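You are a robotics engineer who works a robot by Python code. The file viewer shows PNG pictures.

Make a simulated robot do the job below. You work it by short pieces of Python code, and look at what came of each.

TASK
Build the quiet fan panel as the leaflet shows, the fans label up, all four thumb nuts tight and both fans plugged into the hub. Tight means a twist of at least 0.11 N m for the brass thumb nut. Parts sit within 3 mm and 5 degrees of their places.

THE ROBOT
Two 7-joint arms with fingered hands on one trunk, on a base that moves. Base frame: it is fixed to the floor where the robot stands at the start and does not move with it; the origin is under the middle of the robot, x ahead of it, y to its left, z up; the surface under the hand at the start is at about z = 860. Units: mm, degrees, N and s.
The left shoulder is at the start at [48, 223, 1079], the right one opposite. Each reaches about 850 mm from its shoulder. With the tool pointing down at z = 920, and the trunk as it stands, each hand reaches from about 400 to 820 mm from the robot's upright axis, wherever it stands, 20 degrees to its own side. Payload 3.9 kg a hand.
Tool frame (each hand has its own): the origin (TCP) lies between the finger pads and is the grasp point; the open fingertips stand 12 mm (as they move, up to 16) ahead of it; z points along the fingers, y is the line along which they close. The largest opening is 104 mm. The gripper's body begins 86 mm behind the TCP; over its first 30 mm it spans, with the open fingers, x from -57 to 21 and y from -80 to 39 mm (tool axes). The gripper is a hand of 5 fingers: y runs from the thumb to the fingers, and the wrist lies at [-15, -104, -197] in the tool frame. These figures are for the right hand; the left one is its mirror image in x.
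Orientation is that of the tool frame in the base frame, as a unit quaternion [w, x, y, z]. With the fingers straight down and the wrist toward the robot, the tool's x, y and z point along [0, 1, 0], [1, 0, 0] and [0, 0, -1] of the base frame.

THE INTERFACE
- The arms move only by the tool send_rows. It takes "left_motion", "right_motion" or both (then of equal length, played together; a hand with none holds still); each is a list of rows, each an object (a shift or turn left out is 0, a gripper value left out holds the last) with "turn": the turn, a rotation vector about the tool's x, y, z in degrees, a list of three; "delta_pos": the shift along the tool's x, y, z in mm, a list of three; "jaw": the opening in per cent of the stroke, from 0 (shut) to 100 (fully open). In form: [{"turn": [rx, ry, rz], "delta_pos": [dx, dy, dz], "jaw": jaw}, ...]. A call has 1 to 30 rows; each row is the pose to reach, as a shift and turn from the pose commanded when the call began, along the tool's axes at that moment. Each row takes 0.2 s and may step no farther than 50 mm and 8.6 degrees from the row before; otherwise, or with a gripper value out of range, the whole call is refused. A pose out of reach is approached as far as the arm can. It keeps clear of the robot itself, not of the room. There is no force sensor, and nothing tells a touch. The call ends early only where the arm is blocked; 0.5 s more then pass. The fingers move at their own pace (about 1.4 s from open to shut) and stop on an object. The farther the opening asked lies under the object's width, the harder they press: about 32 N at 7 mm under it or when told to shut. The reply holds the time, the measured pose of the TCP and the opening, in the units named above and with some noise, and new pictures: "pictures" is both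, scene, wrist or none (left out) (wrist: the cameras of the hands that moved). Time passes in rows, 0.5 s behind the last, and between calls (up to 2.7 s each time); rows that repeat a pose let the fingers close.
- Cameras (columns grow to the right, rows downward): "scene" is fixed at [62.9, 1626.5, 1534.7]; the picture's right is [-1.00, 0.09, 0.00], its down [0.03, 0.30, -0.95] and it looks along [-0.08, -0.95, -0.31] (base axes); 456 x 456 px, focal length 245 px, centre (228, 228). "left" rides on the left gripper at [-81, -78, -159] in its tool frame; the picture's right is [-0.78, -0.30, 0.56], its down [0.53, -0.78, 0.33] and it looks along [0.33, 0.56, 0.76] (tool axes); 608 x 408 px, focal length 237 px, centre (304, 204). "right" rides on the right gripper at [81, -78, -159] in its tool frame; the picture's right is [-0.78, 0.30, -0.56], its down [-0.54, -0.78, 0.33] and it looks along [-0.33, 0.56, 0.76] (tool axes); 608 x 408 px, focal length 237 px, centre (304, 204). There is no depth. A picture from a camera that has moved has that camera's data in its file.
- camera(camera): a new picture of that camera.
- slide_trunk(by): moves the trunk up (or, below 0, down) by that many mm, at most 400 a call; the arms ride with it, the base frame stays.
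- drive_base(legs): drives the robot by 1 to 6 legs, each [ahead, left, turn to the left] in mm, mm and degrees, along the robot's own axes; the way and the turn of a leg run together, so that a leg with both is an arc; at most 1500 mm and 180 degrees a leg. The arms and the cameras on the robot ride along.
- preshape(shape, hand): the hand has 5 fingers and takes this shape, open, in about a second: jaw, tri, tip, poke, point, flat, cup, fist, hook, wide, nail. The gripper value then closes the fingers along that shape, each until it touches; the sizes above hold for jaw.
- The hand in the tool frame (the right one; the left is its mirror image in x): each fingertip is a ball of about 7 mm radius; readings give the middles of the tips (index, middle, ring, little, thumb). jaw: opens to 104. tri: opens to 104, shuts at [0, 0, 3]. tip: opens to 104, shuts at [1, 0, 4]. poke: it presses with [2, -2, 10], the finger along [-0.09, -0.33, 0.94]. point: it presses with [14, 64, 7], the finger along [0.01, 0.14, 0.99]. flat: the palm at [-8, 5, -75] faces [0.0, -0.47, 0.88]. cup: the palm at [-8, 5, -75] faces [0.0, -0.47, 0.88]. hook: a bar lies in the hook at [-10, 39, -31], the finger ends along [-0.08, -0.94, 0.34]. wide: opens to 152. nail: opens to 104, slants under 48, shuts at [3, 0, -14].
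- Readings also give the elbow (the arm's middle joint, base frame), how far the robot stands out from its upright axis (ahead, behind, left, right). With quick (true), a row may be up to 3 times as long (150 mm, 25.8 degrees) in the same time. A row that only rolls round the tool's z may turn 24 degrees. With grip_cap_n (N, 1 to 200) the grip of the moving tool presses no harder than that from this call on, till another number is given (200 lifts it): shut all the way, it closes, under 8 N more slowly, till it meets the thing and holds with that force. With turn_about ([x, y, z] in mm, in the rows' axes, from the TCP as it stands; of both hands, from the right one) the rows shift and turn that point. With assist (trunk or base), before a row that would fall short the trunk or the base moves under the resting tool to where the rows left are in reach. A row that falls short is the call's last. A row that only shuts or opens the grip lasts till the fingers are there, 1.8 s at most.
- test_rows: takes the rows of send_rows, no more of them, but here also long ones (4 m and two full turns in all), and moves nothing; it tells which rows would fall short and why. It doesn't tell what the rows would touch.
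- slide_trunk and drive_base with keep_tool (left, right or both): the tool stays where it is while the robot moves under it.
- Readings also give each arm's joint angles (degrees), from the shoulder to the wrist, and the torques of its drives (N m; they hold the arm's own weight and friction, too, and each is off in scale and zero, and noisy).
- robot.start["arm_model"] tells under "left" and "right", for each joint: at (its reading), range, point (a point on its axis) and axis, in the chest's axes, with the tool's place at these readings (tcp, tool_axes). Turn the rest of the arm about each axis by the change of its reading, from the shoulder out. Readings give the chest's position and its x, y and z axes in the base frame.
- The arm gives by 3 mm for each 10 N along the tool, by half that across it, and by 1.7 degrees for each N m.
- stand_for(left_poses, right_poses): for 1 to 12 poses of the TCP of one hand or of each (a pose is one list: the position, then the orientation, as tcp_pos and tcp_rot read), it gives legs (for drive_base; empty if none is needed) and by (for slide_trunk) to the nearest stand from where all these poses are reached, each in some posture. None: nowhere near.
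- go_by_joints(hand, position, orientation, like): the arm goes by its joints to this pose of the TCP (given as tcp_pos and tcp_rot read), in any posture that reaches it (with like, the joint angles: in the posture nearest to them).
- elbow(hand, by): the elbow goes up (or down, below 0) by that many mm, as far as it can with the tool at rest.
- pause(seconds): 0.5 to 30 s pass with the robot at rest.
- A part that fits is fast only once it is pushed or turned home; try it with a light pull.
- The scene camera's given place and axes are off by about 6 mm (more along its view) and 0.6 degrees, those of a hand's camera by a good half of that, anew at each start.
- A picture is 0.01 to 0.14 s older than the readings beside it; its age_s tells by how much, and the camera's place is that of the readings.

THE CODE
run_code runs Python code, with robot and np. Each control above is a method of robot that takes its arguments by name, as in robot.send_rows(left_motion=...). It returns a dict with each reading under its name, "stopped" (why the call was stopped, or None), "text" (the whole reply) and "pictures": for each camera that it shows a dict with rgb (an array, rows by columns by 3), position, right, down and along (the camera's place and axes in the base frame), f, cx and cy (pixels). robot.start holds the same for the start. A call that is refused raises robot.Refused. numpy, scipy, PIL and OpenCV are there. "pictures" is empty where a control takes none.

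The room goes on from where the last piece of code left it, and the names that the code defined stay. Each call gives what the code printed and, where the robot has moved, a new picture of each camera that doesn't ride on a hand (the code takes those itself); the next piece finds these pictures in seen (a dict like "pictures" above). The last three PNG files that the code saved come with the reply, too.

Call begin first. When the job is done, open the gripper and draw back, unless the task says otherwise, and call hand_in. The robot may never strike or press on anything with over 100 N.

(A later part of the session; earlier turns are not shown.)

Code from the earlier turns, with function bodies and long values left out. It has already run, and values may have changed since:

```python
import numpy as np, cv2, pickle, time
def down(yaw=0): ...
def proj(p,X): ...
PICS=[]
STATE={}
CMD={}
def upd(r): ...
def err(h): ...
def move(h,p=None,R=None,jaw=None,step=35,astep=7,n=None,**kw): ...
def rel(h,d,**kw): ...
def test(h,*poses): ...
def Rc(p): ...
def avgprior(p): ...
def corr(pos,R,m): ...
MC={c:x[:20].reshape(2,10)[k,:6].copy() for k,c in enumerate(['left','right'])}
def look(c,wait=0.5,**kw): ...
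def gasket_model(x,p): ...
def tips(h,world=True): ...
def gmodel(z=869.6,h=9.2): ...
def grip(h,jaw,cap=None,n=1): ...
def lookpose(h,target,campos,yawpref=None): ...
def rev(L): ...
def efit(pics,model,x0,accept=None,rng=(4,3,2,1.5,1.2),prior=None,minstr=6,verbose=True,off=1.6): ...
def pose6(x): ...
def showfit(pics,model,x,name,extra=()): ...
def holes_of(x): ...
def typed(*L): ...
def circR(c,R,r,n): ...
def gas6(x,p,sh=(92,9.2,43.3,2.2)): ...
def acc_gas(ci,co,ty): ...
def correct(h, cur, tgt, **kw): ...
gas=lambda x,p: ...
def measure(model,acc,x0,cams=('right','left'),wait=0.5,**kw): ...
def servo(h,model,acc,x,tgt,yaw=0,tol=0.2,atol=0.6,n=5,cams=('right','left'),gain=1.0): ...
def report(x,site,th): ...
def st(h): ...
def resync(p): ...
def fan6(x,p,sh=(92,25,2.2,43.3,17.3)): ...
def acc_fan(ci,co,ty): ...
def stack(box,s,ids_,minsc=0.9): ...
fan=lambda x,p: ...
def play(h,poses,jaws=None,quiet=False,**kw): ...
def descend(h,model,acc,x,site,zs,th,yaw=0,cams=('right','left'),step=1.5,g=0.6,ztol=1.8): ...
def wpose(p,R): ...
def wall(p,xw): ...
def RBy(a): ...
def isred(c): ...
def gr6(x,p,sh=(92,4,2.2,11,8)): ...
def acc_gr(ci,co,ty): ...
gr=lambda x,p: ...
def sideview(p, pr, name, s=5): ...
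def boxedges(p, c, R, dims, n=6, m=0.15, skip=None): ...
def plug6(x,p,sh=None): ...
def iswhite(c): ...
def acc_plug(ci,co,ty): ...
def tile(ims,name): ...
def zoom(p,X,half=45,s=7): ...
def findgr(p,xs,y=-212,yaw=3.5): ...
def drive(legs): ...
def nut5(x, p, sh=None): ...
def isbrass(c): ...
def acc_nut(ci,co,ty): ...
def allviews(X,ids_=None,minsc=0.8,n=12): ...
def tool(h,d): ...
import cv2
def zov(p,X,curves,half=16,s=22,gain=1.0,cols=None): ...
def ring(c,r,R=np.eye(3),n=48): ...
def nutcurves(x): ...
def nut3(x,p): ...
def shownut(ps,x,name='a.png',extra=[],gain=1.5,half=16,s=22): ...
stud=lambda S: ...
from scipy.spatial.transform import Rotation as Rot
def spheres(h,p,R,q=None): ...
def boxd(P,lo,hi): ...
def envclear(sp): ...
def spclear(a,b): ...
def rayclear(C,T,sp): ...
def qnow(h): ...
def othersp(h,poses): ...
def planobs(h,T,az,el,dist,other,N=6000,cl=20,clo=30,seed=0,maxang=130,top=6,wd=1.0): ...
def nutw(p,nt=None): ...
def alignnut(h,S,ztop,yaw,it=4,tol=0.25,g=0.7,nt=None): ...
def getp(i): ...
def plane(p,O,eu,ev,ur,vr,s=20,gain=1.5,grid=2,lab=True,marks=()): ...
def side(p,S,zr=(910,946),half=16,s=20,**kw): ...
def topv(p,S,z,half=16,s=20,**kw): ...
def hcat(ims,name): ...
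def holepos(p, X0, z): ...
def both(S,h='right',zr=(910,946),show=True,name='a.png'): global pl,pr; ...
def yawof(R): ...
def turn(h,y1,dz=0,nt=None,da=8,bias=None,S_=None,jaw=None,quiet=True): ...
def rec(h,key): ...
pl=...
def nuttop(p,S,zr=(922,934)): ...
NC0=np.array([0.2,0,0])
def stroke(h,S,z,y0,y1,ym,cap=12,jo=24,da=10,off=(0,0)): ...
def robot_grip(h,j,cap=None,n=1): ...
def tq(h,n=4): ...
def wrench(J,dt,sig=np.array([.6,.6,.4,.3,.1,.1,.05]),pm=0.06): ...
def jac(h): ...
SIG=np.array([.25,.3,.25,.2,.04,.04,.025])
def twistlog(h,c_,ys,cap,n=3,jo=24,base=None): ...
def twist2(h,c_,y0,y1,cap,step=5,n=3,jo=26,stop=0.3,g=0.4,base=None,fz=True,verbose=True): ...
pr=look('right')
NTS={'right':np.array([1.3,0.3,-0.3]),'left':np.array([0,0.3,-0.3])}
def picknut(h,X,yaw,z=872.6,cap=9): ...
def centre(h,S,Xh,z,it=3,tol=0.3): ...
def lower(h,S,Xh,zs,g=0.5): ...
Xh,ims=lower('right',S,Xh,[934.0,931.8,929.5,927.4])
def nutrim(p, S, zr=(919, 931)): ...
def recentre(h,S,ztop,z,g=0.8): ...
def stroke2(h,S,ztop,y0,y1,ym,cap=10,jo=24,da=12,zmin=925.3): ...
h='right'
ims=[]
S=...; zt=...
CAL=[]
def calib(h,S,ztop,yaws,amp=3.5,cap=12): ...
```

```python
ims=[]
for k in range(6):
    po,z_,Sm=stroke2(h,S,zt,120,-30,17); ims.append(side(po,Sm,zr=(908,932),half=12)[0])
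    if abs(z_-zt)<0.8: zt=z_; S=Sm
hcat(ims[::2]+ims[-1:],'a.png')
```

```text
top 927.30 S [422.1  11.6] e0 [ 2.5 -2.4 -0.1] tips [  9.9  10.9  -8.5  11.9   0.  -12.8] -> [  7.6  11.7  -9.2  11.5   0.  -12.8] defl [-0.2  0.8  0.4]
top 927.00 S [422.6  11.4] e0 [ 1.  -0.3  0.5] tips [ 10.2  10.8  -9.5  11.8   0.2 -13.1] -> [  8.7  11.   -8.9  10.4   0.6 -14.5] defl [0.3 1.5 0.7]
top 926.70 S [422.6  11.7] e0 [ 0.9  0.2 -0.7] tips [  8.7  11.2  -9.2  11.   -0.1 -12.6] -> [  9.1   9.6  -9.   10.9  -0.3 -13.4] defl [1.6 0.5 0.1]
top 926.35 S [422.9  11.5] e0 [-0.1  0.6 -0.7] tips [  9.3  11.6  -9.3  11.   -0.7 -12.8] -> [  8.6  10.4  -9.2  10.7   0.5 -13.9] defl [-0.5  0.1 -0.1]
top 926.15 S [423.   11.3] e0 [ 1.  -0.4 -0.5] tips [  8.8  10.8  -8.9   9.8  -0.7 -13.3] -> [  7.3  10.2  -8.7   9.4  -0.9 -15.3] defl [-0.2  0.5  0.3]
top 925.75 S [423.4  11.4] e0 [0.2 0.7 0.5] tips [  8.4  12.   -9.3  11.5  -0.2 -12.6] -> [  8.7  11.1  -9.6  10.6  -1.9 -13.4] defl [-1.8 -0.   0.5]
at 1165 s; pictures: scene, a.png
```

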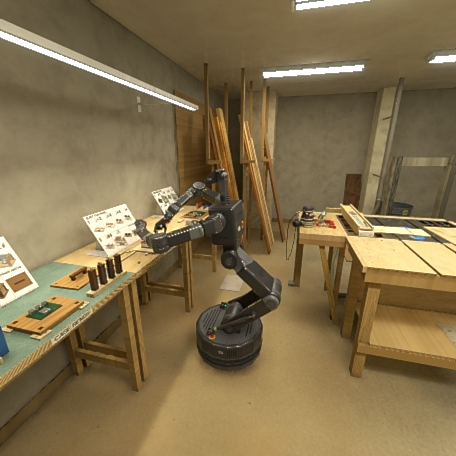

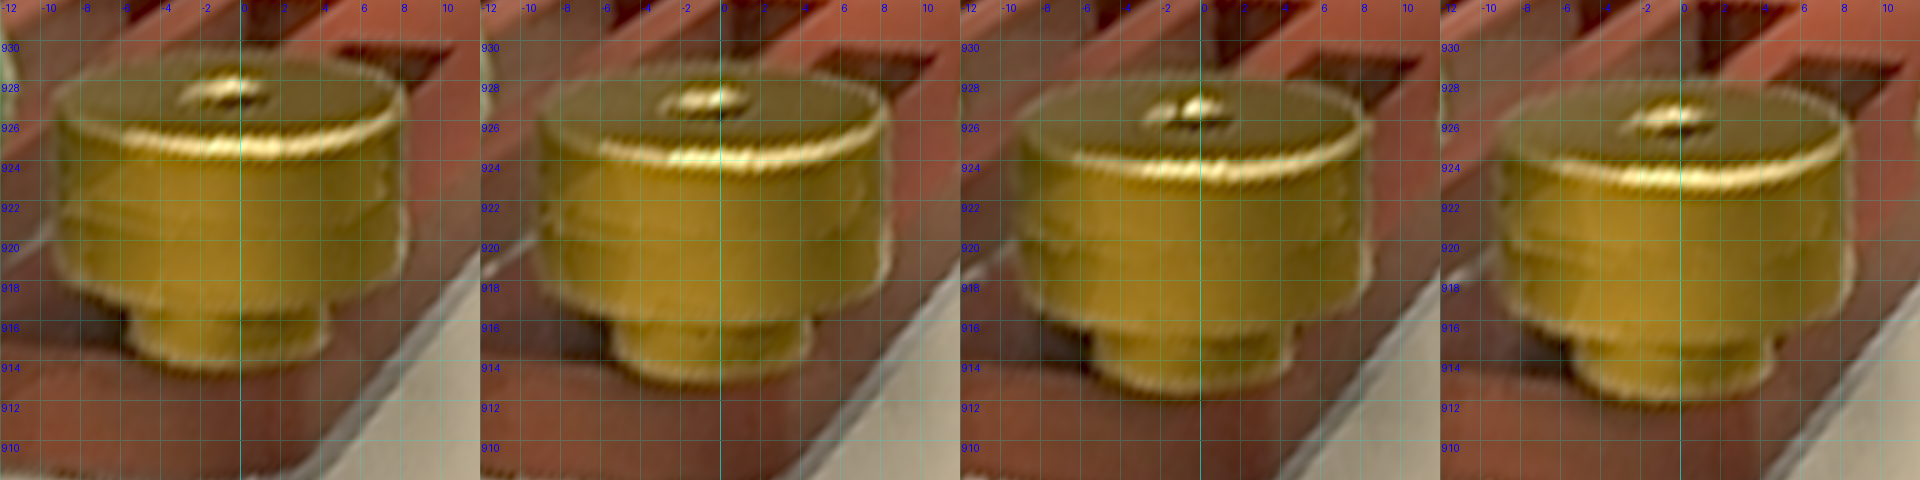

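```python
BASE={}
def getbase(h,y0,y1,n=6,k=5):
    yb=np.linspace(y0,y1,k); tb=[]
    turn(h,y0+5,nt=NC0,da=12)
    for y in yb:
        turn(h,y,nt=NC0,da=6); tb.append(tq(h,n).mean(0))
    turn(h,y0+5,nt=NC0,da=12); turn(h,y0,nt=NC0)
    return np.polyfit(yb,np.array(tb),2)
def twist3(h,S,ztop,z,y0,y1,cap,base,step=10,n=5,jo=26,stop=0.35,off=(0,0),verbose=True,fmax=14):
    bf=lambda y: base[0]*y*y+base[1]*y+base[2]
    if abs(yawof(CMD[h][1])-y0)>0.5: turn(h,y0+4,nt=NC0,da=12); turn(h,y0,nt=NC0)
    for k in range(2):
        p=look(h,verbose=False); Xh=holepos(p,S,ztop); e=Xh-(p['pt']+p['Rt']@(NTS[h]+[off[0],off[1],0])); e[2]=z-p['pt'][2]
        if np.abs(e).max()<0.5: break
        move(h,CMD[h][0]+0.8*np.clip(e,-3,3),CMD[h][1],quiet=True)
    S=Xh[:2]; robot_grip(h,0,cap,n=2); log=[]
    for y in np.arange(y0,y1-0.1,-step):
        if y!=y0: turn(h,y,nt=NC0,da=5)
        t=tq(h,n).mean(0); w,sd=wrench(jac(h),t-bf(y),SIG,0.05); T=tips(h,world=False)
        p=look(h,wait=0,verbose=False); dd=(p['pt']+p['Rt']@NTS[h]*[1,1,0])[:2]-S
        Mn=w[5]+(dd[0]*w[1]-dd[1]*w[0])/1000; log.append((y,Mn,np.hypot(*w[:2]),p))
        if verbose: print('%4.0f'%y,'F',w[:3].round(1),'Mz %.3f'%Mn,'d',dd.round(1),'z %.1f'%p['pt'][2],T[[0,1,4]].ravel() if STATE[h+'_shape']!='tip' else T[[0,4]].ravel())
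        if Mn<-stop or T[4,1]>-8 or min(T[0,1],T[1,1] if STATE[h+'_shape']!='tip' else 9)<2 or np.hypot(*w[:2])>fmax: break
    robot_grip(h,jo)
    t=tq(h,n).mean(0); wr=wrench(jac(h),t-bf(y),SIG,0.05)[0]; print('released',wr.round(2),'min Mz %.3f'%min(l[1] for l in log))
    return S,log
turn(h,110,nt=NC0,da=12); recentre(h,S,925.7,925.0)
B=getbase(h,110,50)
for k in range(3):
    S,lg=twist3(h,S,925.6,924.8,110,50,14,B)
```

```text
110 F [0.1 0.2 1.1] Mz 0.027 d [-0.6 -0.2] z 924.9 [  8.9   9.3   4.   -9.4  11.8   4.7  -0.3 -14.5   2.5]
 100 F [ 2.6 -0.4  0.3] Mz 0.012 d [-0.6 -0.4] z 924.8 [  8.7  10.4   4.4  -9.4  11.8   4.7  -1.3 -13.    1.4]
  90 F [ 0.  -1.2  0.3] Mz -0.009 d [-0.3 -0.1] z 924.9 [  7.6  10.2   4.2  -8.2  11.8   3.7   1.3 -13.2   2.6]
  80 F [ 1.1 -1.8  0.6] Mz -0.038 d [-0.5  0.5] z 925.1 [  7.9  10.4   3.7  -7.5  10.5   3.3   0.3 -14.2   2.5]
  70 F [ 0.7 -0.5 -0.3] Mz -0.059 d [-0.1  0.5] z 924.7 [  9.9  10.2   3.9  -9.   10.8   3.6  -1.  -13.1   3. ]
  60 F [ 2.1 -0.7  0.2] Mz -0.078 d [0.1 0.7] z 924.6 [  8.8   9.7   4.4  -9.   10.8   3.6  -1.2 -13.3   2.6]
  50 F [ 1.  -1.7 -0.6] Mz -0.099 d [0.3 1. ] z 924.7 [  8.8   9.    3.8  -9.   10.8   3.6  -1.2 -13.3   2.6]
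released [ 0.11 -0.07 -0.04 -0.    0.   -0.  ] min Mz -0.099
 110 F [ 1.5 -1.  -0.7] Mz 0.008 d [-0.1  0.3] z 925.1 [  9.3   9.6   3.9  -9.   10.8   4.1   0.1 -15.2   2.4]
 100 F [-0.9 -2.3  0.3] Mz 0.020 d [-0.  -0.3] z 925.1 [  9.3   9.    4.6 -11.1   9.9   4.3  -0.5 -13.1   3.2]
  90 F [-1.3 -1.9  0. ] Mz -0.051 d [-0.3  0.3] z 925.0 [  9.3   9.    4.6 -10.3  10.4   4.3  -0.9 -13.8   3.6]
  80 F [-1.2 -2.8  0.2] Mz -0.076 d [-0.3  0.8] z 924.6 [  7.8   9.4   3.8 -10.3  10.4   4.3  -0.9 -13.8   3.6]
  70 F [-1.1 -3.   1.1] Mz -0.085 d [-0.1  0.9] z 925.1 [  8.9   8.7   3.4 -10.3  10.4   4.3  -0.9 -13.8   3.6]
  60 F [ 1.  -1.7 -0.6] Mz -0.080 d [0.5 1.1] z 924.9 [  8.9   8.7   3.4 -10.3  10.4   4.3  -1.  -13.3   2.6]
  50 F [-1.1 -2.7 -0.2] Mz -0.097 d [0.5 1.4] z 924.9 [  7.9   8.8   3.1 -10.3  10.4   4.3  -1.6 -12.6   2.4]
released [ 0.08 -0.27  0.09  0.01  0.02  0.04] min Mz -0.097
 110 F [ 1.7 -0.2  0.6] Mz -0.023 d [ 0.2 -0.2] z 924.3 [  9.6   9.7   4.3  -8.8  11.2   4.5   0.4 -14.3   1.9]
 100 F [ 2.1 -0.7  2.1] Mz 0.009 d [-0.2 -0.2] z 924.1 [  8.5  10.3   4.5  -8.1  10.7   2.8  -1.3 -14.8   2. ]
  90 F [ 1.  -1.8  1. ] Mz -0.043 d [-0.1  0.1] z 924.2 [  8.9   8.6   2.7  -9.   10.5   3.7   0.7 -14.2   2.1]
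  80 F [ 5.4 -1.1  0.2] Mz -0.101 d [-2.2  1.3] z 923.8 [  8.8   7.    2.3  -8.6  11.8   4.1   2.5 -11.9   1.3]
  70 F [ 7.3 -2.9  1.5] Mz -0.044 d [-3.   1.2] z 924.0 [  8.5   7.9   3.3 -10.3  13.1   4.3  -1.3 -12.8   2.1]
  60 F [ 5.  -3.4  1.1] Mz -0.074 d [-1.8  1. ] z 924.3 [  9.2   7.6   2.5  -9.2  13.2   2.9  -1.2 -11.7   2.9]
  50 F [ 5.5 -3.7  1.6] Mz -0.141 d [-1.5  1.6] z 924.6 [ 10.3   7.8   2.7  -8.8  12.9   4.7  -0.3 -13.5   2.1]
released [ 0.44  0.01 -0.22 -0.    0.02  0.  ] min Mz -0.141
at 1285 s; pictures: scene
```

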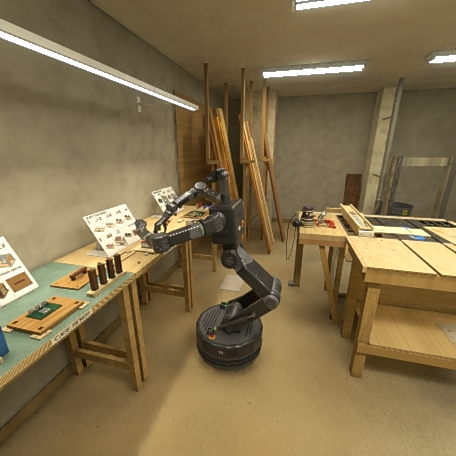

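```python
for cap in (22,30):
    print('cap',cap)
    S,lg=twist3(h,S,925.3,924.3,110,60,cap,B,n=6)
turn(h,17,nt=NC0,dz=2,da=12)
po=look('left',verbose=False); ph=look(h,wait=0,verbose=False); Sm=holepos(ph,S,925.3)[:2]; print(Sm,nutrim(po,Sm))
hcat([side(po,Sm,zr=(906,934),half=14)[0]]+[topv(l[3],S,925.3,half=20,s=10,grid=4) for l in (lg[0],lg[len(lg)//2],lg[-1])],'a.png')
```

```text
cap 22
 110 F [1.2 1.1 2.1] Mz 0.027 d [ 0.2 -0.3] z 923.9 [  8.7   6.9   2.9 -10.7   9.7   2.8   0.3 -13.3   1.8]
 100 F [5.3 1.3 2. ] Mz -0.007 d [-1.6  0.3] z 924.1 [  7.9   5.4   2.7 -10.1  10.7   3.4  -2.5 -14.1   1.9]
  90 F [ 2.7 -1.4  1.9] Mz -0.013 d [1.  1.6] z 924.2 [ 10.3   7.7   2.9  -6.8  10.1   3.4   0.  -14.3   1.8]
  80 F [ 1.6 -3.   2.5] Mz -0.028 d [0.9 1.5] z 924.5 [  8.4   8.2   3.2  -6.7   9.7   2.9   0.4 -14.2   1.8]
  70 F [ 4.2 -2.8  1.6] Mz -0.153 d [-0.6  2.2] z 924.6 [  6.7   7.6   4.1 -10.2  10.1   3.7  -0.9 -13.5   2.6]
  60 F [  2.2 -10.7   1.4] Mz -0.111 d [-0.3  8.4] z 926.5 [ 3.7  4.2  2.4 -7.6  7.4  3.   7.9  1.3 -2.1]
released [ 0.65  0.4  -0.62  0.01  0.02  0.03] min Mz -0.153
cap 30
 110 F [-0.5  1.3  1.7] Mz -0.044 d [-0.9  0. ] z 924.0 [ 10.1   1.7   1.4  -9.4   9.5   4.1  -2.3 -12.5   2.7]
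released [ 0.18 -0.29  0.2   0.04  0.03  0.  ] min Mz -0.044
[423.51  10.81] 925.4999999999943
at 1332 s; pictures: scene, a.png
```

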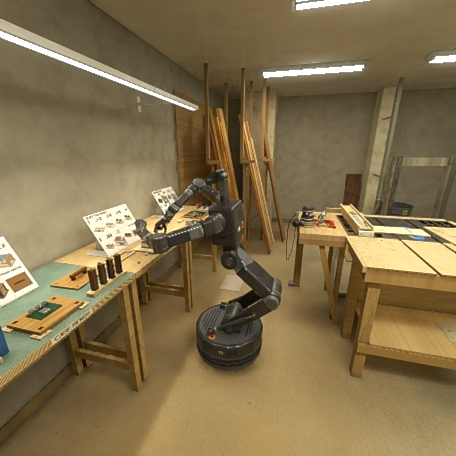

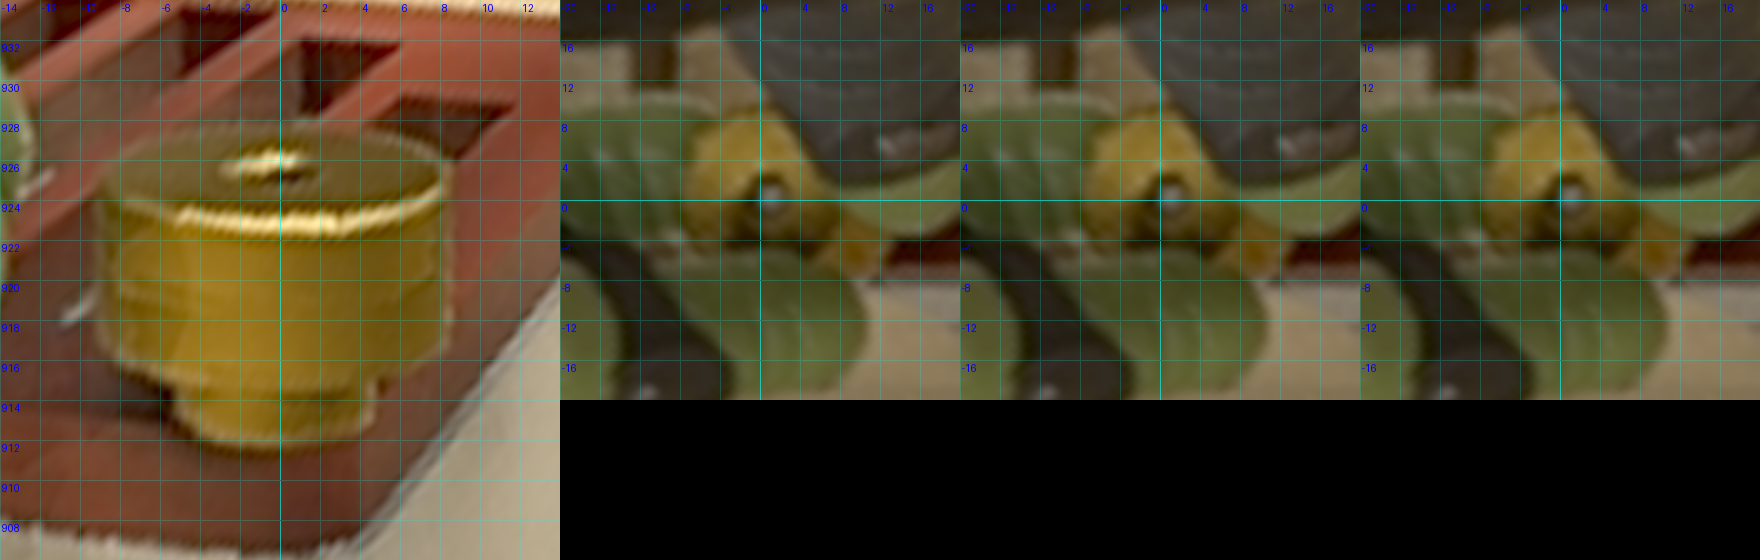

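```python
S=Sm.copy()
rel(h,[0,0,25],quiet=True)
upd(robot.preshape(shape='poke',hand=h)); print(STATE['right_shape'],tips(h,world=False))
R=down(17); tp_=np.array([2,-2,10.])
p=look(h,verbose=False); b=p['pt']-CMD[h][0]; print(b)
P0=np.array([S[0]-5,S[1],925.4])-R@(tp_+[1.3,0,0])-b
move(h,P0+[0,0,3],R,step=5,quiet=True)
b0=tq(h,6).mean(0)
def wr(h,b0,n=3,pm=0.05):
    t=tq(h,n).mean(0); return wrench(jac(h),t-b0,SIG,pm)[0]
for dz in (0,-2,-4):
    move(h,P0+[0,0,dz],R,step=2,quiet=True); w=wr(h,b0); print(dz,w.round(2),err(h)[0].round(1))
    if w[2]<-9: break
P1=CMD[h][0].copy()
po=look('left',verbose=False); ims=[side(po,S,zr=(912,944),half=16,s=14)[0]]
for dx in (2,4,6,8,10,12):
    move(h,P1+[dx,0,0],R,step=2,quiet=True); w=wr(h,b0); print(dx,w.round(2),'mu %.2f'%(np.hypot(*w[:2])/-w[2]),err(h)[0].round(1),tips(h,world=False)[0])
    if dx in (6,12): po=look('left',wait=0,verbose=False); ims.append(side(po,S,zr=(912,944),half=16,s=14)[0])
rel(h,[-4,0,25],quiet=True)
hcat(ims,'a.png')
```

```text
poke [[  1.3   7.9   5.1]
 [ -9.1  -2.9 -43.8]
 [-26.7  -6.2 -52. ]
 [-37.4  -9.  -57.5]
 [ 11.7   1.8 -37.3]]
[ 2.53 -0.93 -0.55]
0 [-0.09 -0.17  0.18 -0.    0.    0.03] [1.7 0.3 0.9]
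-2 [-1.77  0.09 -3.28 -0.01 -0.    0.02] [1.5 0.9 2.3]
-4 [-2.02 -0.9  -5.56  0.01  0.02  0.04] [1.8 0.7 2.4]
2 [ 0.75  0.65 -5.2   0.    0.    0.02] mu 0.19 [ 2.4 -0.1  2.9] [ 2.1 -0.1  3.4]
4 [ 5.42  0.61 -7.04  0.    0.01  0.04] mu 0.77 [-1.7  0.9  2.5] [2.4 0.3 3.3]
6 [ 3.91  0.29 -7.09 -0.01 -0.01  0.02] mu 0.55 [1.1 1.  4.2] [1.9 2.1 4. ]
8 [-3.34 -0.78 -1.52  0.    0.02  0.03] mu 2.26 [ 2.7 -1.3  1.4] [2.4 0.6 2.5]
10 [ 1.41  0.45 -3.47 -0.01  0.01  0.04] mu 0.43 [0.3 0.4 1. ] [1.8 2.6 4.2]
12 [-0.76 -0.87 -0.33  0.01  0.01  0.04] mu 3.52 [ 3.3 -0.6  1.7] [ 2.9 -0.9  3. ]
at 1359 s; pictures: scene, a.png
```

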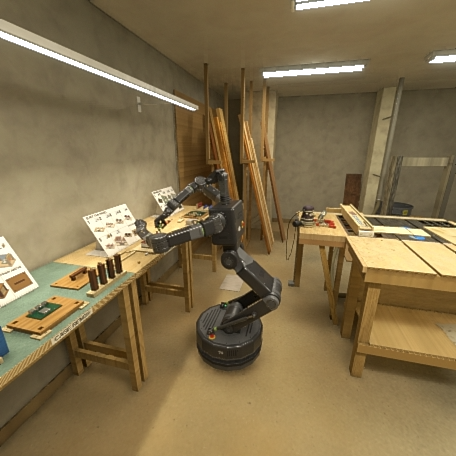

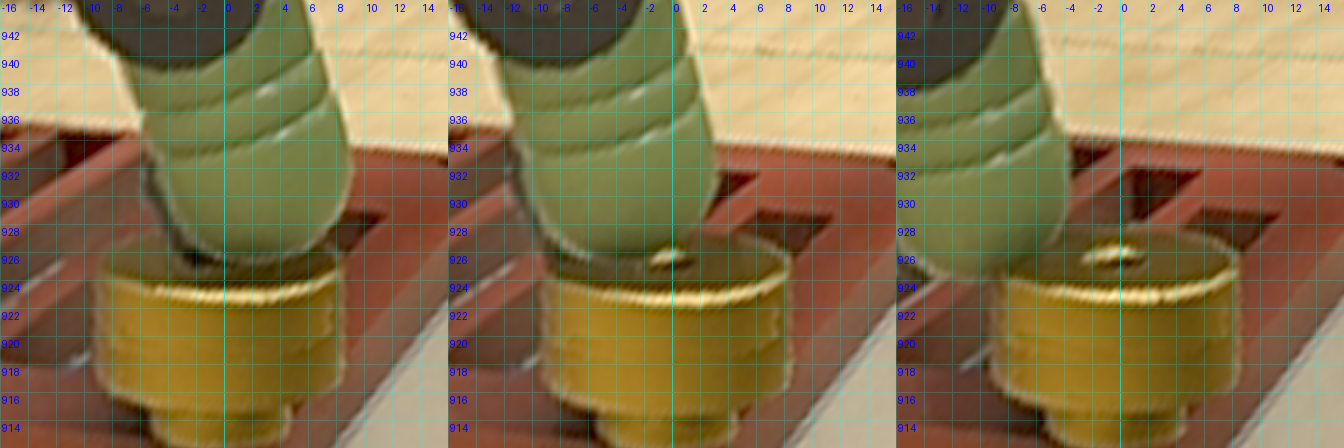

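```python
upd(robot.preshape(shape='tip',hand=h)); robot_grip(h,28,200)
def findnut(h,S,z=925.3,show=True):
    o='left' if h=='right' else 'right'
    po=look(o,verbose=False); ph=look(h,wait=0,verbose=False)
    x=efit([po,ph],nut3,[S[0],S[1],z],accept=acc_nut,off=1.0)
    if show: shownut([po,ph],x,'b.png',half=24,s=14)
    return x
move(h,[S[0]-2,S[1]+1,945],down(70),quiet=True,astep=8)
x=findnut(h,S); S=x[:2].copy()
def twist4(h,S,z,y0,y1,cap,base,step=4,n=5,jo=28,stop=0.4,off=(0,0),fmax=14,dmax=5):
    bf=lambda y: base[0]*y*y+base[1]*y+base[2]
    if abs(yawof(CMD[h][1])-y0)>0.5: turn(h,y0+4,nt=NC0,da=12); turn(h,y0,nt=NC0)
    for k in range(3):
        p=look(h,verbose=False); e=np.r_[S,0]-(p['pt']+p['Rt']@(NTS[h]+[off[0],off[1],0])); e[2]=z-p['pt'][2]
        if np.abs(e).max()<0.45: break
        move(h,CMD[h][0]+0.75*np.clip(e,-3,3),CMD[h][1],quiet=True)
    robot_grip(h,0,cap,n=2); log=[]; tipm=STATE[h+'_shape'] in('tip','nail')
    for y in np.arange(y0,y1-0.1,-step):
        if y!=y0: turn(h,y,nt=NC0,da=5)
        t=tq(h,n).mean(0); w,sd=wrench(jac(h),t-bf(y),SIG,0.05); T=tips(h,world=False)
        p=look(h,wait=0,verbose=False); dd=(p['pt']+p['Rt']@NTS[h]*[1,1,0])[:2]-S
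        Mn=w[5]+(dd[0]*w[1]-dd[1]*w[0])/1000; log.append((y,Mn,np.hypot(*w[:2]),p)); R=p['Rt']
        print('%4.0f'%y,'Ft',(R.T@w[:3]).round(1),'Mz %.3f'%Mn,'dt',(R.T@np.r_[dd,0])[:2].round(1),'z %.1f'%p['pt'][2],T[[0,4]].ravel() if tipm else T[[0,1,4]].ravel())
        if Mn<-stop or T[4,1]>-8 or min(T[0,1],9 if tipm else T[1,1])<2 or np.hypot(*w[:2])>fmax or np.hypot(*dd)>dmax: break
    robot_grip(h,jo)
    t=tq(h,n).mean(0); wr=wrench(jac(h),t-bf(y),SIG,0.05)[0]; print('released',wr.round(2),'min Mz %.3f'%min(l[1] for l in log))
    return log
p=look(h,verbose=False); b=p['pt']+p['Rt']@NTS[h]-CMD[h][0]
move(h,np.r_[S-b[:2],925.0],down(70),step=5,quiet=True)
B=getbase(h,65,25)
lg=twist4(h,S,924.5,65,25,200,B,step=5)
hcat([topv(l[3],S,925.3,half=20,s=10,grid=4) for l in (lg[0],lg[len(lg)//2],lg[-1])],'a.png')
```

```text
fit [423.95  10.52 924.55] n [28, 38] med 0.22 inl 0.8 sd [0.05 0.08 0.08]
  65 Ft [ 0.1 -0.7 -1.1] Mz -0.076 dt [-0.3 -0. ] z 923.8 [  1.7  13.4   4.5  -0.1 -13.5   2.1]
  60 Ft [ 1.8 -0.6 -2. ] Mz -0.104 dt [ 0.  -0.1] z 924.1 [  1.7  13.4   4.5   2.2 -11.9   2.5]
  55 Ft [ 1.4  0.2 -2. ] Mz -0.115 dt [ 0.2 -0.2] z 924.0 [  1.7  13.4   4.5   1.7 -12.7   2. ]
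  50 Ft [ 3.1  0.5 -1.8] Mz -0.032 dt [-2.2 -0.5] z 924.1 [  1.7  13.4   4.5   1.6 -11.6   1.5]
  45 Ft [ 2.8  0.3 -2.4] Mz -0.047 dt [-1.2 -0.1] z 924.0 [  0.8  13.    3.7   0.2 -12.1   1.2]
  40 Ft [ 3.  -0.1 -0.9] Mz -0.079 dt [-1.6 -0.1] z 923.7 [  0.8  13.    3.7   0.  -11.7   2.3]
  35 Ft [ 3.9  1.5 -0.5] Mz -0.090 dt [-2.3  0.1] z 923.8 [  0.9  12.5   2.7   0.  -11.7   2.3]
  30 Ft [9.6 0.7 0.5] Mz 0.014 dt [0.9 0.5] z 925.1 [  8.  -25.6 -14.4  -1.   21.3 -11.2]
released [ 0.47 -0.13 -0.33  0.01  0.02  0.  ] min Mz -0.115
at 1421 s; pictures: scene, b.png, a.png
```

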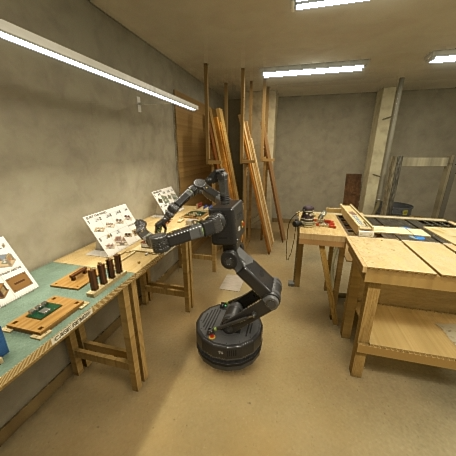

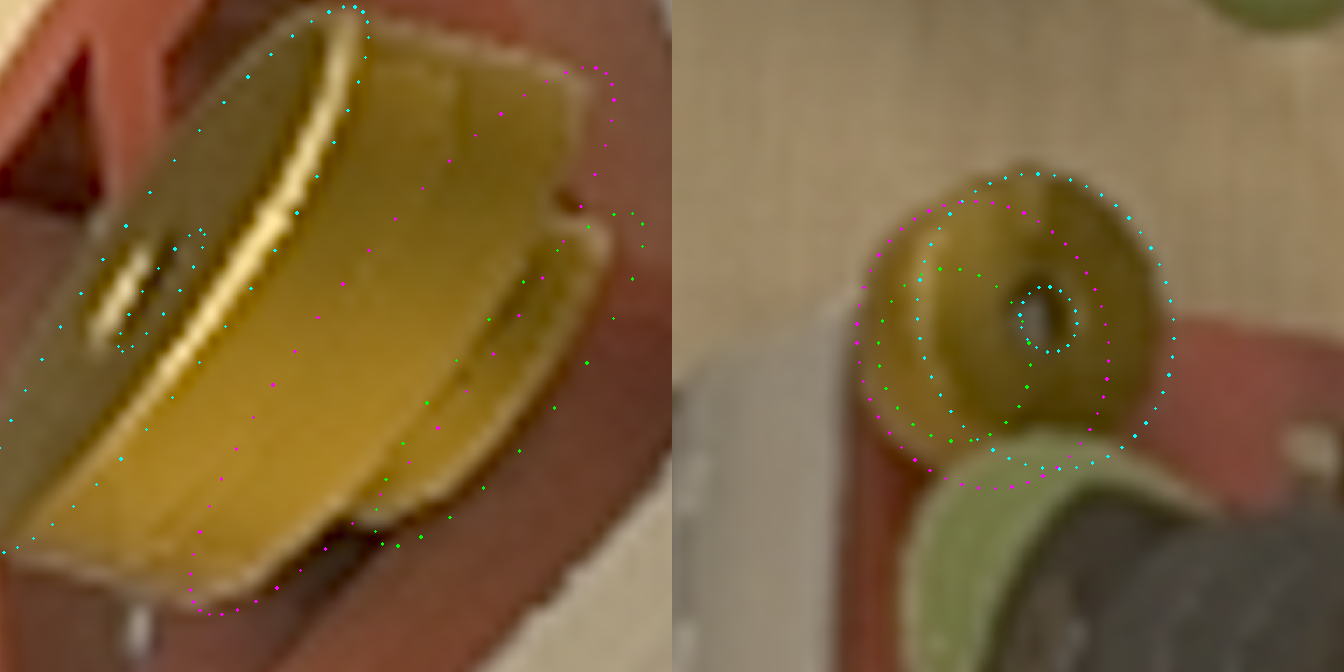

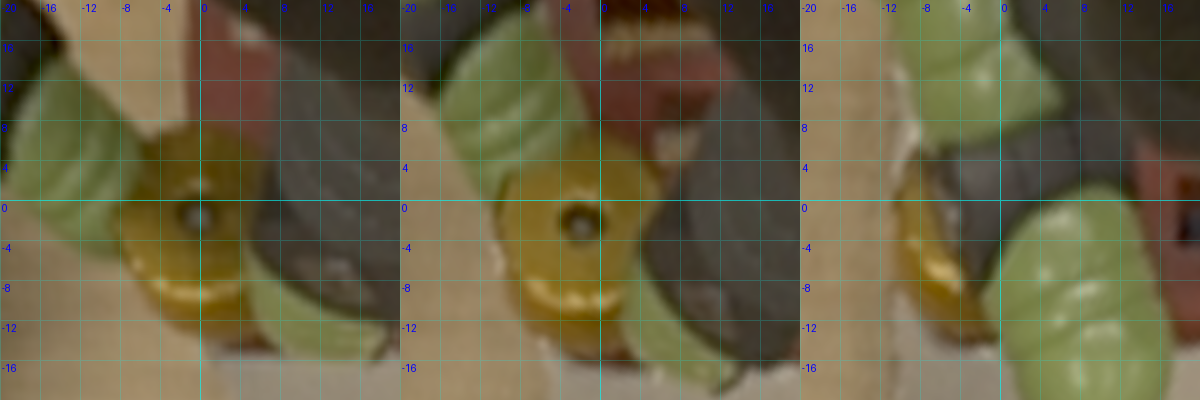

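```python
def nutxy(h,S,z=925.3):
    # lateral position from both cameras' silhouettes at a fixed height
    o='left' if h=='right' else 'right'
    po=look(o,verbose=False); ph=look(h,wait=0,verbose=False)
    x=efit([po,ph],lambda x,p:nut5([x[0],x[1],z,0,0],p),[S[0],S[1]],accept=acc_nut,off=1.0,verbose=False)
    return x,po,ph
rel(h,[0,0,16],quiet=True); turn(h,45,nt=NC0)
S,po,ph=nutxy(h,S); print(S)
hcat([side(po,S,zr=(906,934),half=14)[0],topv(ph,S,925.3,half=14)],'b.png')
def centreon(h,S,z,off=(0,0),it=3):
    for k in range(it):
        p=look(h,verbose=False); e=np.r_[S,0]-(p['pt']+p['Rt']@(NTS[h]+[off[0],off[1],0])); e[2]=z-p['pt'][2]
        if np.abs(e).max()<0.45: break
        move(h,CMD[h][0]+(0.75 if np.abs(e).max()<3 else 0.97)*e,CMD[h][1],step=5,quiet=True)
def pushtest(h,S,cap,z0=926.3,steps=(1,2,3,4,5,6,7,8,9,10),fmax=26):
    centreon(h,S,z0); b0=tq(h,4).mean(0); P=CMD[h][0].copy()
    robot_grip(h,0,cap,n=2)
    for d in (0,)+steps:
        if d: move(h,P-[0,0,d],CMD[h][1],quiet=True)
        w=wr(h,b0,2); p=look(h,wait=0,verbose=False); T=tips(h,world=False)
        print(d,'F',(w[:3]).round(1),'z %.1f'%p['pt'][2],'tipz',(p['pt'][2]-T[[0,1,4],2]).round(1),'y',T[[0,1,4],1])
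        if w[2]<-fmax or T[4,1]>-8 or T[0,1]<2 or p['pt'][2]<922.5: break
    robot_grip(h,28); move(h,P,CMD[h][1],quiet=True)
for cap in (8,200):
    print('tip cap',cap); pushtest(h,S,cap)
```

```text
[423.89  12.03]
tip cap 8
0 F [-1.9  0.2  0.5] z 926.3 tipz [922.7 985.2 923.5] y [ 13.5  -1.3 -14.3]
1 F [-1.1  1.4 -0.3] z 926.2 tipz [922.6 985.1 923.4] y [ 13.5  -1.3 -14.3]
2 F [-1.   1.5 -1.5] z 925.6 tipz [922.  984.5 922.8] y [ 13.5  -1.3 -14.3]
3 F [-1.   0.9 -3.6] z 925.2 tipz [921.6 984.1 922.4] y [ 13.5  -1.3 -14.3]
4 F [ 0.2  2.5 -4.8] z 924.7 tipz [921.1 983.6 921.9] y [ 13.5  -1.3 -14.3]
5 F [ 0.3  2.5 -6. ] z 924.3 tipz [920.7 983.2 921.5] y [ 13.5  -1.3 -14.3]
6 F [ 0.3  2.4 -6.5] z 923.5 tipz [920.9 982.4 920.7] y [ 13.5  -1.3 -14.3]
7 F [ 0.6  2.7 -7.6] z 923.0 tipz [920.7 981.9 920.2] y [ 14.2  -1.3 -14.3]
8 F [ 0.3  0.8 -6.3] z 922.0 tipz [918.9 980.9 919.1] y [ 14.2  -1.3 -13.8]
tip cap 200
0 F [ 2.2 -0.2  1.5] z 925.9 tipz [922.5 985.  923.4] y [ 12.8  -2.  -12.2]
1 F [2.5 1.3 0.7] z 925.8 tipz [922.4 984.9 923.4] y [ 12.8  -2.  -11.7]
2 F [ 1.9  1.2 -1.1] z 925.5 tipz [922.1 984.6 923.1] y [ 12.8  -2.  -11.7]
3 F [ 2.   1.6 -2.7] z 925.4 tipz [922.  984.5 923.3] y [ 12.8  -2.  -11.8]
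4 F [ 3.   3.3 -5.4] z 925.1 tipz [921.7 984.2 923.6] y [ 12.8  -2.  -12.8]
5 F [ 2.4  2.6 -6.4] z 924.8 tipz [921.4 983.9 923.1] y [ 12.8  -2.  -11.1]
6 F [ 1.4  3.2 -8. ] z 924.5 tipz [921.1 983.6 922.8] y [ 12.8  -2.  -11.1]
7 F [ 2.5  3.2 -8.9] z 924.4 tipz [921.  983.5 922.7] y [ 12.8  -2.  -11.1]
8 F [ 1.7  2.  -9.5] z 924.2 tipz [920.8 983.3 922.5] y [ 12.8  -2.  -11.1]
9 F [  1.6   2.5 -11.4] z 924.0 tipz [920.6 983.1 922.3] y [ 12.8  -2.  -11.1]
10 F [  3.7   3.7 -14.1] z 923.7 tipz [920.3 982.8 922.2] y [ 12.8  -2.  -13.1]
at 1468 s; pictures: scene, b.png
```

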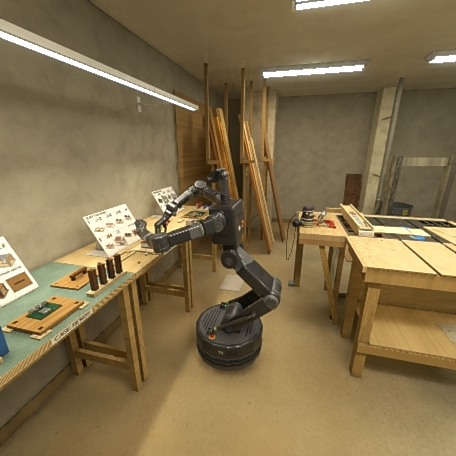

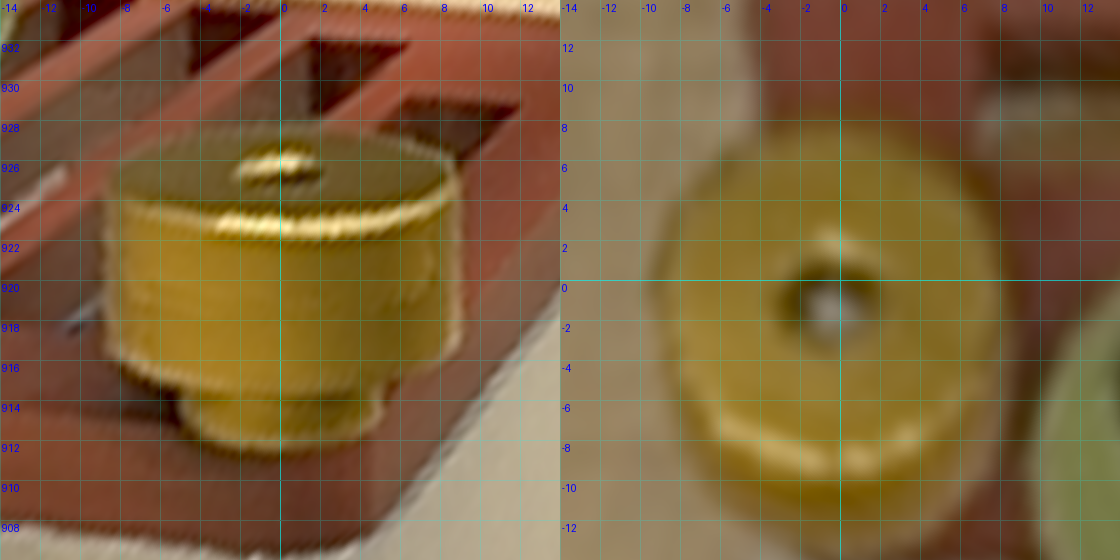

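```python
def holepos(p,X0,z,it=2):
    X0=np.array(X0[:2],float)
    for k in range(it):
        s=8; us=np.arange(-4.5,4.51,1/s); U,V=np.meshgrid(us,us); X=np.stack([X0[0]+U,X0[1]+V,0*U+z],-1); r=np.hypot(U,V)
        uv=np.array(proj(p,X.reshape(-1,3))).reshape(U.shape+(2,)).astype(np.float32)
        c=cv2.remap(p['rgb'].astype(np.float32),uv[...,0],uv[...,1],cv2.INTER_CUBIC)
        g=cv2.GaussianBlur(c[...,:2].mean(-1)-c[...,2],(0,0),4)
        rr=4.0 if k==0 else 3.4
        lo=g[r<rr].min(); hi=np.percentile(g[(r<4.2)&(r>3.0)],35)
        w=np.clip((lo+0.65*(hi-lo))-g,0,None)*(r<rr)
        if w.sum()<=0: break
        X0=X0+np.array([(w*U).sum(),(w*V).sum()])/w.sum()
    return np.r_[X0,z]
print(holepos(ph,S,925.3)[:2]-S)
rel(h,[0,0,16],quiet=True)
upd(robot.preshape(shape='tri',hand=h)); robot_grip(h,26,200)
turn(h,110,nt=NC0,da=12)
p=look(h,verbose=False); S=holepos(p,S,925.3)[:2]; print(S); ims=[topv(p,S,925.3,half=14,s=14)]
centreon(h,S,924.6)
def firm(h,S,z,y0,y1,cap,n=10,jo=26,da=5):
    if abs(yawof(CMD[h][1])-y0)>0.5: turn(h,y0,nt=NC0,da=12)
    p=look(h,verbose=False); S1=holepos(p,S,925.3)[:2]
    if np.linalg.norm(S1-S)<3.5: S=S1
    centreon(h,S,z)
    robot_grip(h,0,cap,n=1); T0=tips(h,world=False)[[0,1,4],:2].ravel()
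    turn(h,y1,nt=NC0,da=da); t0=np.array(STATE[h+'_joint torques'])
    ts=tq(h,n); J=jac(h); T1=tips(h,world=False)[[0,1,4],:2].ravel()
    p=look(h,wait=0,verbose=False); S2=holepos(p,S,925.3)[:2]; dd=(p['pt']+p['Rt']@NTS[h]*[1,1,0])[:2]-S
    robot_grip(h,jo); b=tq(h,n).mean(0)
    w=wrench(J,ts.mean(0)-b,SIG,0.05)[0]; Mn=w[5]+(dd[0]*w[1]-dd[1]*w[0])/1000
    wa=wrench(J,np.r_[[t0],ts[:2]].mean(0)-b,SIG,0.05)[0][5]; wb=wrench(J,ts[-3:].mean(0)-b,SIG,0.05)[0][5]
    print('cap',cap,'Mz %.3f (early %.2f late %.2f)'%(Mn,wa,wb),'Ft',(p['Rt'].T@w[:3]).round(1),'dt',(p['Rt'].T@np.r_[dd,0])[:2].round(1),'S',S.round(1),T0,'->',T1)
    return S,Mn,p
for cap in (18,18,20,20):
    S,Mn,p=firm(h,S,924.6,110,70,cap); ims.append(topv(p,S,925.3,half=14,s=14))
hcat(ims,'a.png')
```

```text
[-1.24  0.45]
[422.54  11.66]
cap 18 Mz -0.041 (early -0.13 late -0.07) Ft [-5.5 -5.6 -1.6] dt [3.6 2.8] S [422.5  11.5] [  7.8   8.9  -8.6  12.2   1.1 -11.7] -> [ 7.5  6.5 -9.5 10.   9.4  1.1]
Traceback (most recent call last):
  File "code148", line 35, in <module>
    S,Mn,p=firm(h,S,924.6,110,70,cap); ims.append(topv(p,S,925.3,half=14,s=14))
           ~~~~^^^^^^^^^^^^^^^^^^^^^^
  File "code148", line 22, in firm
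    p=look(h,verbose=False); S1=holepos(p,S,925.3)[:2]
  File "code16", line 32, in look
    p=cam(c); p['raw']=(p['position'].copy(),Rc(p).copy()); p['prior']=corr(*avgprior(p),MC[c]); p['cmd']=(CMD[c][0].copy(),CMD[c][1].copy())
                                                                             ~~~~~~~~^^^
  File "code13", line 7, in avgprior
    t,M=Mn[p['cam']]; a=(p['tcp']+p['R']@t,p['R']@M); b=p['raw']
        ~~^^^^^^^^^^
IndexError: invalid index to scalar variable.
at 1497 s; pictures: scene
```

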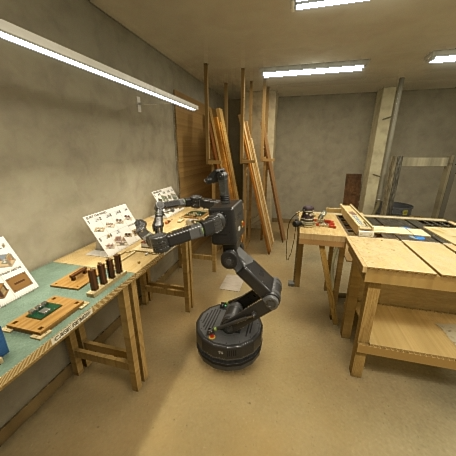

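```python
Mn={}
for cn in ('left','right'):
    P_=[q for q in PICS if q.get('cam')==cn and 'raw' in q]
    t_=np.mean([q['R'].T@(q['raw'][0]-q['tcp']) for q in P_],0)
    M_=np.mean([q['R'].T@q['raw'][1] for q in P_],0); U_,_,V_=np.linalg.svd(M_); Mn[cn]=(t_,U_@V_)
    ds=[]
    for q in P_[-60:]:
        if 'prior' not in q: continue
        a_=corr(*avgprior(q),MC[cn]); ds.append(np.r_[q['R'].T@(a_[0]-q['prior'][0]),np.degrees(Rot.from_matrix(q['prior'][1].T@a_[1]).as_rotvec())])
    print(cn,t_,len(P_),np.mean(ds,0).round(3),np.std(ds,0).round(3))
st('right')
```

```text
left [ -81.8   -78.09 -158.63] 199 [ 0.2   0.35 -0.07 -0.01  0.   -0.01] [0. 0. 0. 0. 0. 0.]
right [  82.12  -78.03 -158.95] 339 [-0.32  0.45 -0.06 -0.01 -0.   -0.01] [0. 0. 0. 0. 0. 0.]
right t 1497.0 pos [422.37  11.13 924.2 ] err [ 1.41  0.31 -0.73] [-0.04  0.11 -0.11] gap 28.1 q [99, 16, -94, 65, 128, -72, -67] elb [254, -295, 1131]
at 1497 s; pictures: none, as the robot has not moved
```

```python
for cn in ('left','right'):
    q=[q for q in PICS if q.get('cam')==cn and 'prior' in q][-3]
    for k in range(12):
        a_=corr(*avgprior(q),MC[cn]); dt_=q['R'].T@(a_[0]-q['prior'][0]); dR=Rot.from_matrix(q['prior'][1].T@a_[1]).as_rotvec()
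        t_,M_=Mn[cn]; Mn[cn]=(t_-dt_,M_@Rot.from_rotvec(-dR).as_matrix())
    print(cn,Mn[cn][0],dt_,dR)
    old=[q for q in PICS if q.get('cam')==cn and 'pt' in q][-3]
    new=look(cn)
    for z_ in (old,new): print((z_['Rt'].T@(z_['position']-z_['pt'])).round(3),(z_['Rt'].T@z_['along']).round(4))
pl=PICS[-2]; pr=PICS[-1]
S=holepos(pr,S,925.3)[:2]
hcat([topv(pr,S,925.3,half=24,s=12,grid=4)],'a.png')
```

```text
left [ -82.19  -78.79 -158.49] [ 0.  0. -0.] [-0.  0. -0.]
pic 544 loc 76 / 81 med 0.11 corr [-1.31 -0.    0.2   0.04  0.04 -0.  ]
[ -83.48  -81.9  -157.34] [0.34 0.55 0.76]
[ -83.48  -81.9  -157.34] [0.34 0.55 0.76]
right [  82.76  -78.94 -158.83] [-0.  0. -0.] [-0. -0. -0.]
pic 545 loc 12 / 18 med 0.16 corr [ 0.    0.76 -1.19 -0.08 -0.03  0.05]
[  76.5   -77.96 -157.17] [-0.33  0.56  0.76]
[  76.5   -77.96 -157.17] [-0.33  0.56  0.76]
at 1498 s; pictures: scene, a.png
```

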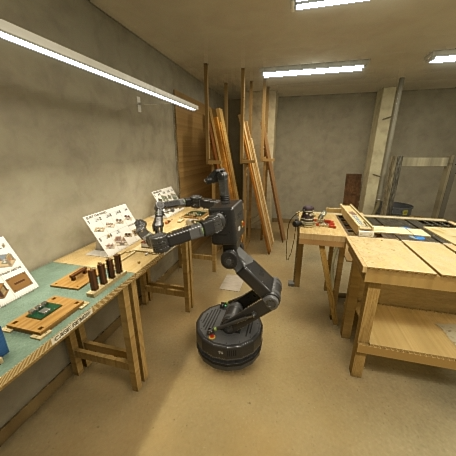

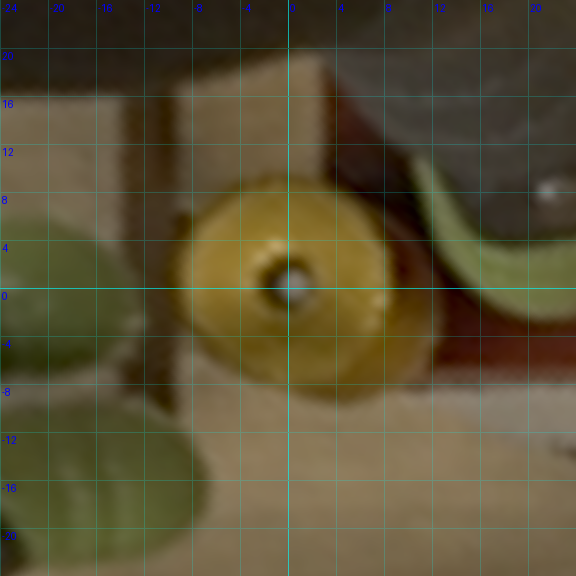

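```python
turn(h,90,nt=NC0); p=look(h,verbose=False); S=holepos(p,S,925.3)[:2]; print(S,p['nloc'])
centreon(h,S,924.6,off=(-2.5,0))
B=getbase(h,90,60,k=4)
def twist5(h,S,z,y0,y1,cap,base,step=6,n=6,jo=28,stop=0.4,off=(0,0),fmax=12,dmax=5):
    bf=lambda y: base[0]*y*y+base[1]*y+base[2]
    if abs(yawof(CMD[h][1])-y0)>0.5: turn(h,y0+4,nt=NC0,da=12); turn(h,y0,nt=NC0)
    p=look(h,verbose=False); S1=holepos(p,S,925.3)[:2]
    if np.linalg.norm(S1-S)<3.5: S=S1
    centreon(h,S,z,off); nt=NC0+[off[0],off[1],0]
    robot_grip(h,0,cap,n=2); log=[]; tipm=STATE[h+'_shape'] in('tip','nail')
    for y in np.arange(y0,y1-0.1,-step):
        if y!=y0: turn(h,y,nt=nt,da=6)
        t=tq(h,n).mean(0); w,sd=wrench(jac(h),t-bf(y),SIG,0.05); T=tips(h,world=False)
        p=look(h,wait=0,verbose=False); dd=(p['pt']+p['Rt']@NTS[h]*[1,1,0])[:2]-S
        mz=w[5]+(dd[0]*w[1]-dd[1]*w[0])/1000; log.append((y,mz,np.hypot(*w[:2]),p)); R=p['Rt']
        print('%4.0f'%y,'Ft',(R.T@w[:3]).round(1),'Mz %.3f'%mz,'nut in hand',(-R.T@np.r_[dd,0])[:2].round(1),'z %.1f'%p['pt'][2],T[[0,4]].ravel() if tipm else T[[0,1,4]].ravel())
        if mz<-stop or T[4,1]>-7 or np.hypot(*w[:2])>fmax or np.hypot(*dd)>dmax+np.hypot(*off): break
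    robot_grip(h,jo)
    t=tq(h,n).mean(0); w_=wrench(jac(h),t-bf(y),SIG,0.05)[0]; print('released',w_.round(2),'min Mz %.3f'%min(l[1] for l in log))
    return S,log
S,lg=twist5(h,S,924.6,90,60,18,B,off=(-2.5,0))
hcat([topv(l[3],S,925.3,half=20,s=10,grid=4) for l in (lg[0],lg[len(lg)//2],lg[-1])],'a.png')
```

```text
[422.7   10.29] 30
  90 Ft [-3.4  1.5 -0.6] Mz 0.016 nut in hand [-3.4  0.5] z 924.1 [ 8.5  5.1  1.  -9.3 13.7  4.1  0.1 -9.7  2. ]
  84 Ft [-5.4  0.9 -1.2] Mz 0.022 nut in hand [-4.7  0.2] z 924.3 [  8.2   4.1   3.7 -10.   13.1   4.    0.3  -8.3   2.5]
  78 Ft [-6.2  2.3 -0.7] Mz -0.019 nut in hand [-5.2 -0. ] z 924.5 [  8.1   4.    2.9 -10.   13.1   4.   -0.8  -8.    2.3]
  72 Ft [-3.8  1.6 -0.5] Mz 0.062 nut in hand [-5.1 -0. ] z 924.4 [ 7.7  1.   0.9 -7.9 13.   2.8 -1.8 -9.1  1.3]
  66 Ft [-5.4 -1.8 -2.5] Mz -0.026 nut in hand [-5.5 -2.3] z 924.4 [ 8.7  1.7  1.9 -7.5 12.1  2.6  5.9 -3.8  0.7]
released [-0.17  0.04  0.25 -0.02 -0.01  0.04] min Mz -0.026
at 1547 s; pictures: scene, a.png
```

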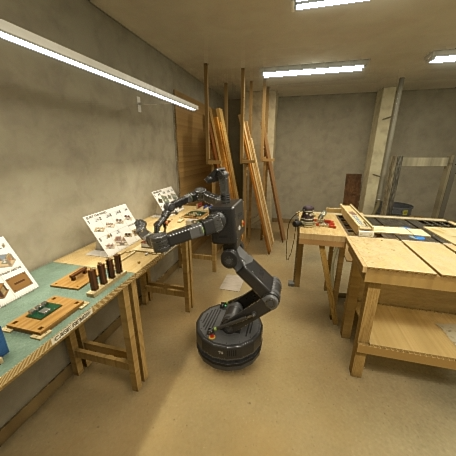

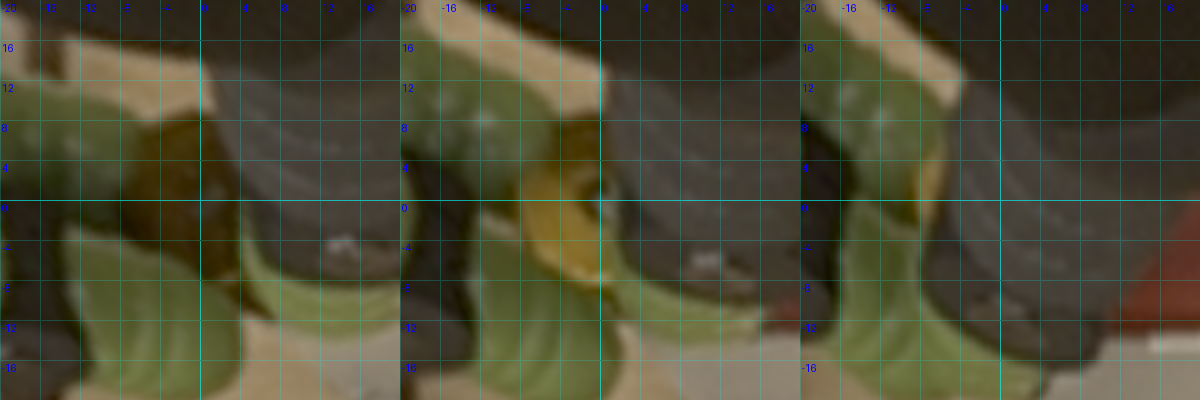

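```python
rel(h,[0,0,16],quiet=True)
upd(robot.preshape(shape='jaw',hand=h)); robot_grip(h,28,200)
turn(h,90,nt=NC0,da=12); print(tips(h,world=False))
p=look(h,verbose=False); S=holepos(p,S,925.3)[:2]; print(S,p['nloc'])
centreon(h,S,924.6,off=(-2.0,0))
B=getbase(h,90,54,k=4)
S,lg=twist5(h,S,924.6,90,54,18,B,off=(-2.0,0))
hcat([topv(l[3],S,925.3,half=20,s=10,grid=4) for l in (lg[0],lg[len(lg)//2],lg[-1])],'a.png')
```

```text
[[  6.4  22.6   4.5]
 [-10.9  20.7   3.8]
 [-26.4  21.4   1.2]
 [-43.   24.  -11.8]
 [ -0.3 -21.5   3. ]]
[422.66  10.1 ] 29
  90 Ft [-2.6  1.5  0.1] Mz -0.007 nut in hand [-3.9 -0.1] z 923.9 [  6.2   8.9   2.7 -11.   12.6   3.7   0.5  -8.5   2.5]
  84 Ft [-4.7  0.3 -0.5] Mz 0.003 nut in hand [-4.6 -0.3] z 923.7 [  5.6   8.4   2.3 -11.6  12.7   3.8   0.4  -8.7   2.9]
  78 Ft [-5.3  0.1 -0.6] Mz -0.093 nut in hand [-5.4 -0.7] z 923.5 [  5.4   7.3   2.3 -11.9  11.9   3.2  -1.4  -8.8   2. ]
  72 Ft [-5.6 -0.9 -0.6] Mz -0.106 nut in hand [-5.1 -0.3] z 923.9 [  5.4   7.3   2.3 -10.7  13.2   3.6  -1.   -8.6   1.9]
  66 Ft [-7.  -2.7 -2.4] Mz -0.087 nut in hand [-6.4 -1.5] z 923.1 [  5.9   3.8   3.  -10.9  12.    4.1   4.6  -2.2   0.6]
released [ 0.23  0.02 -0.15 -0.    0.   -0.05] min Mz -0.106
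at 1600 s; pictures: scene, a.png
```

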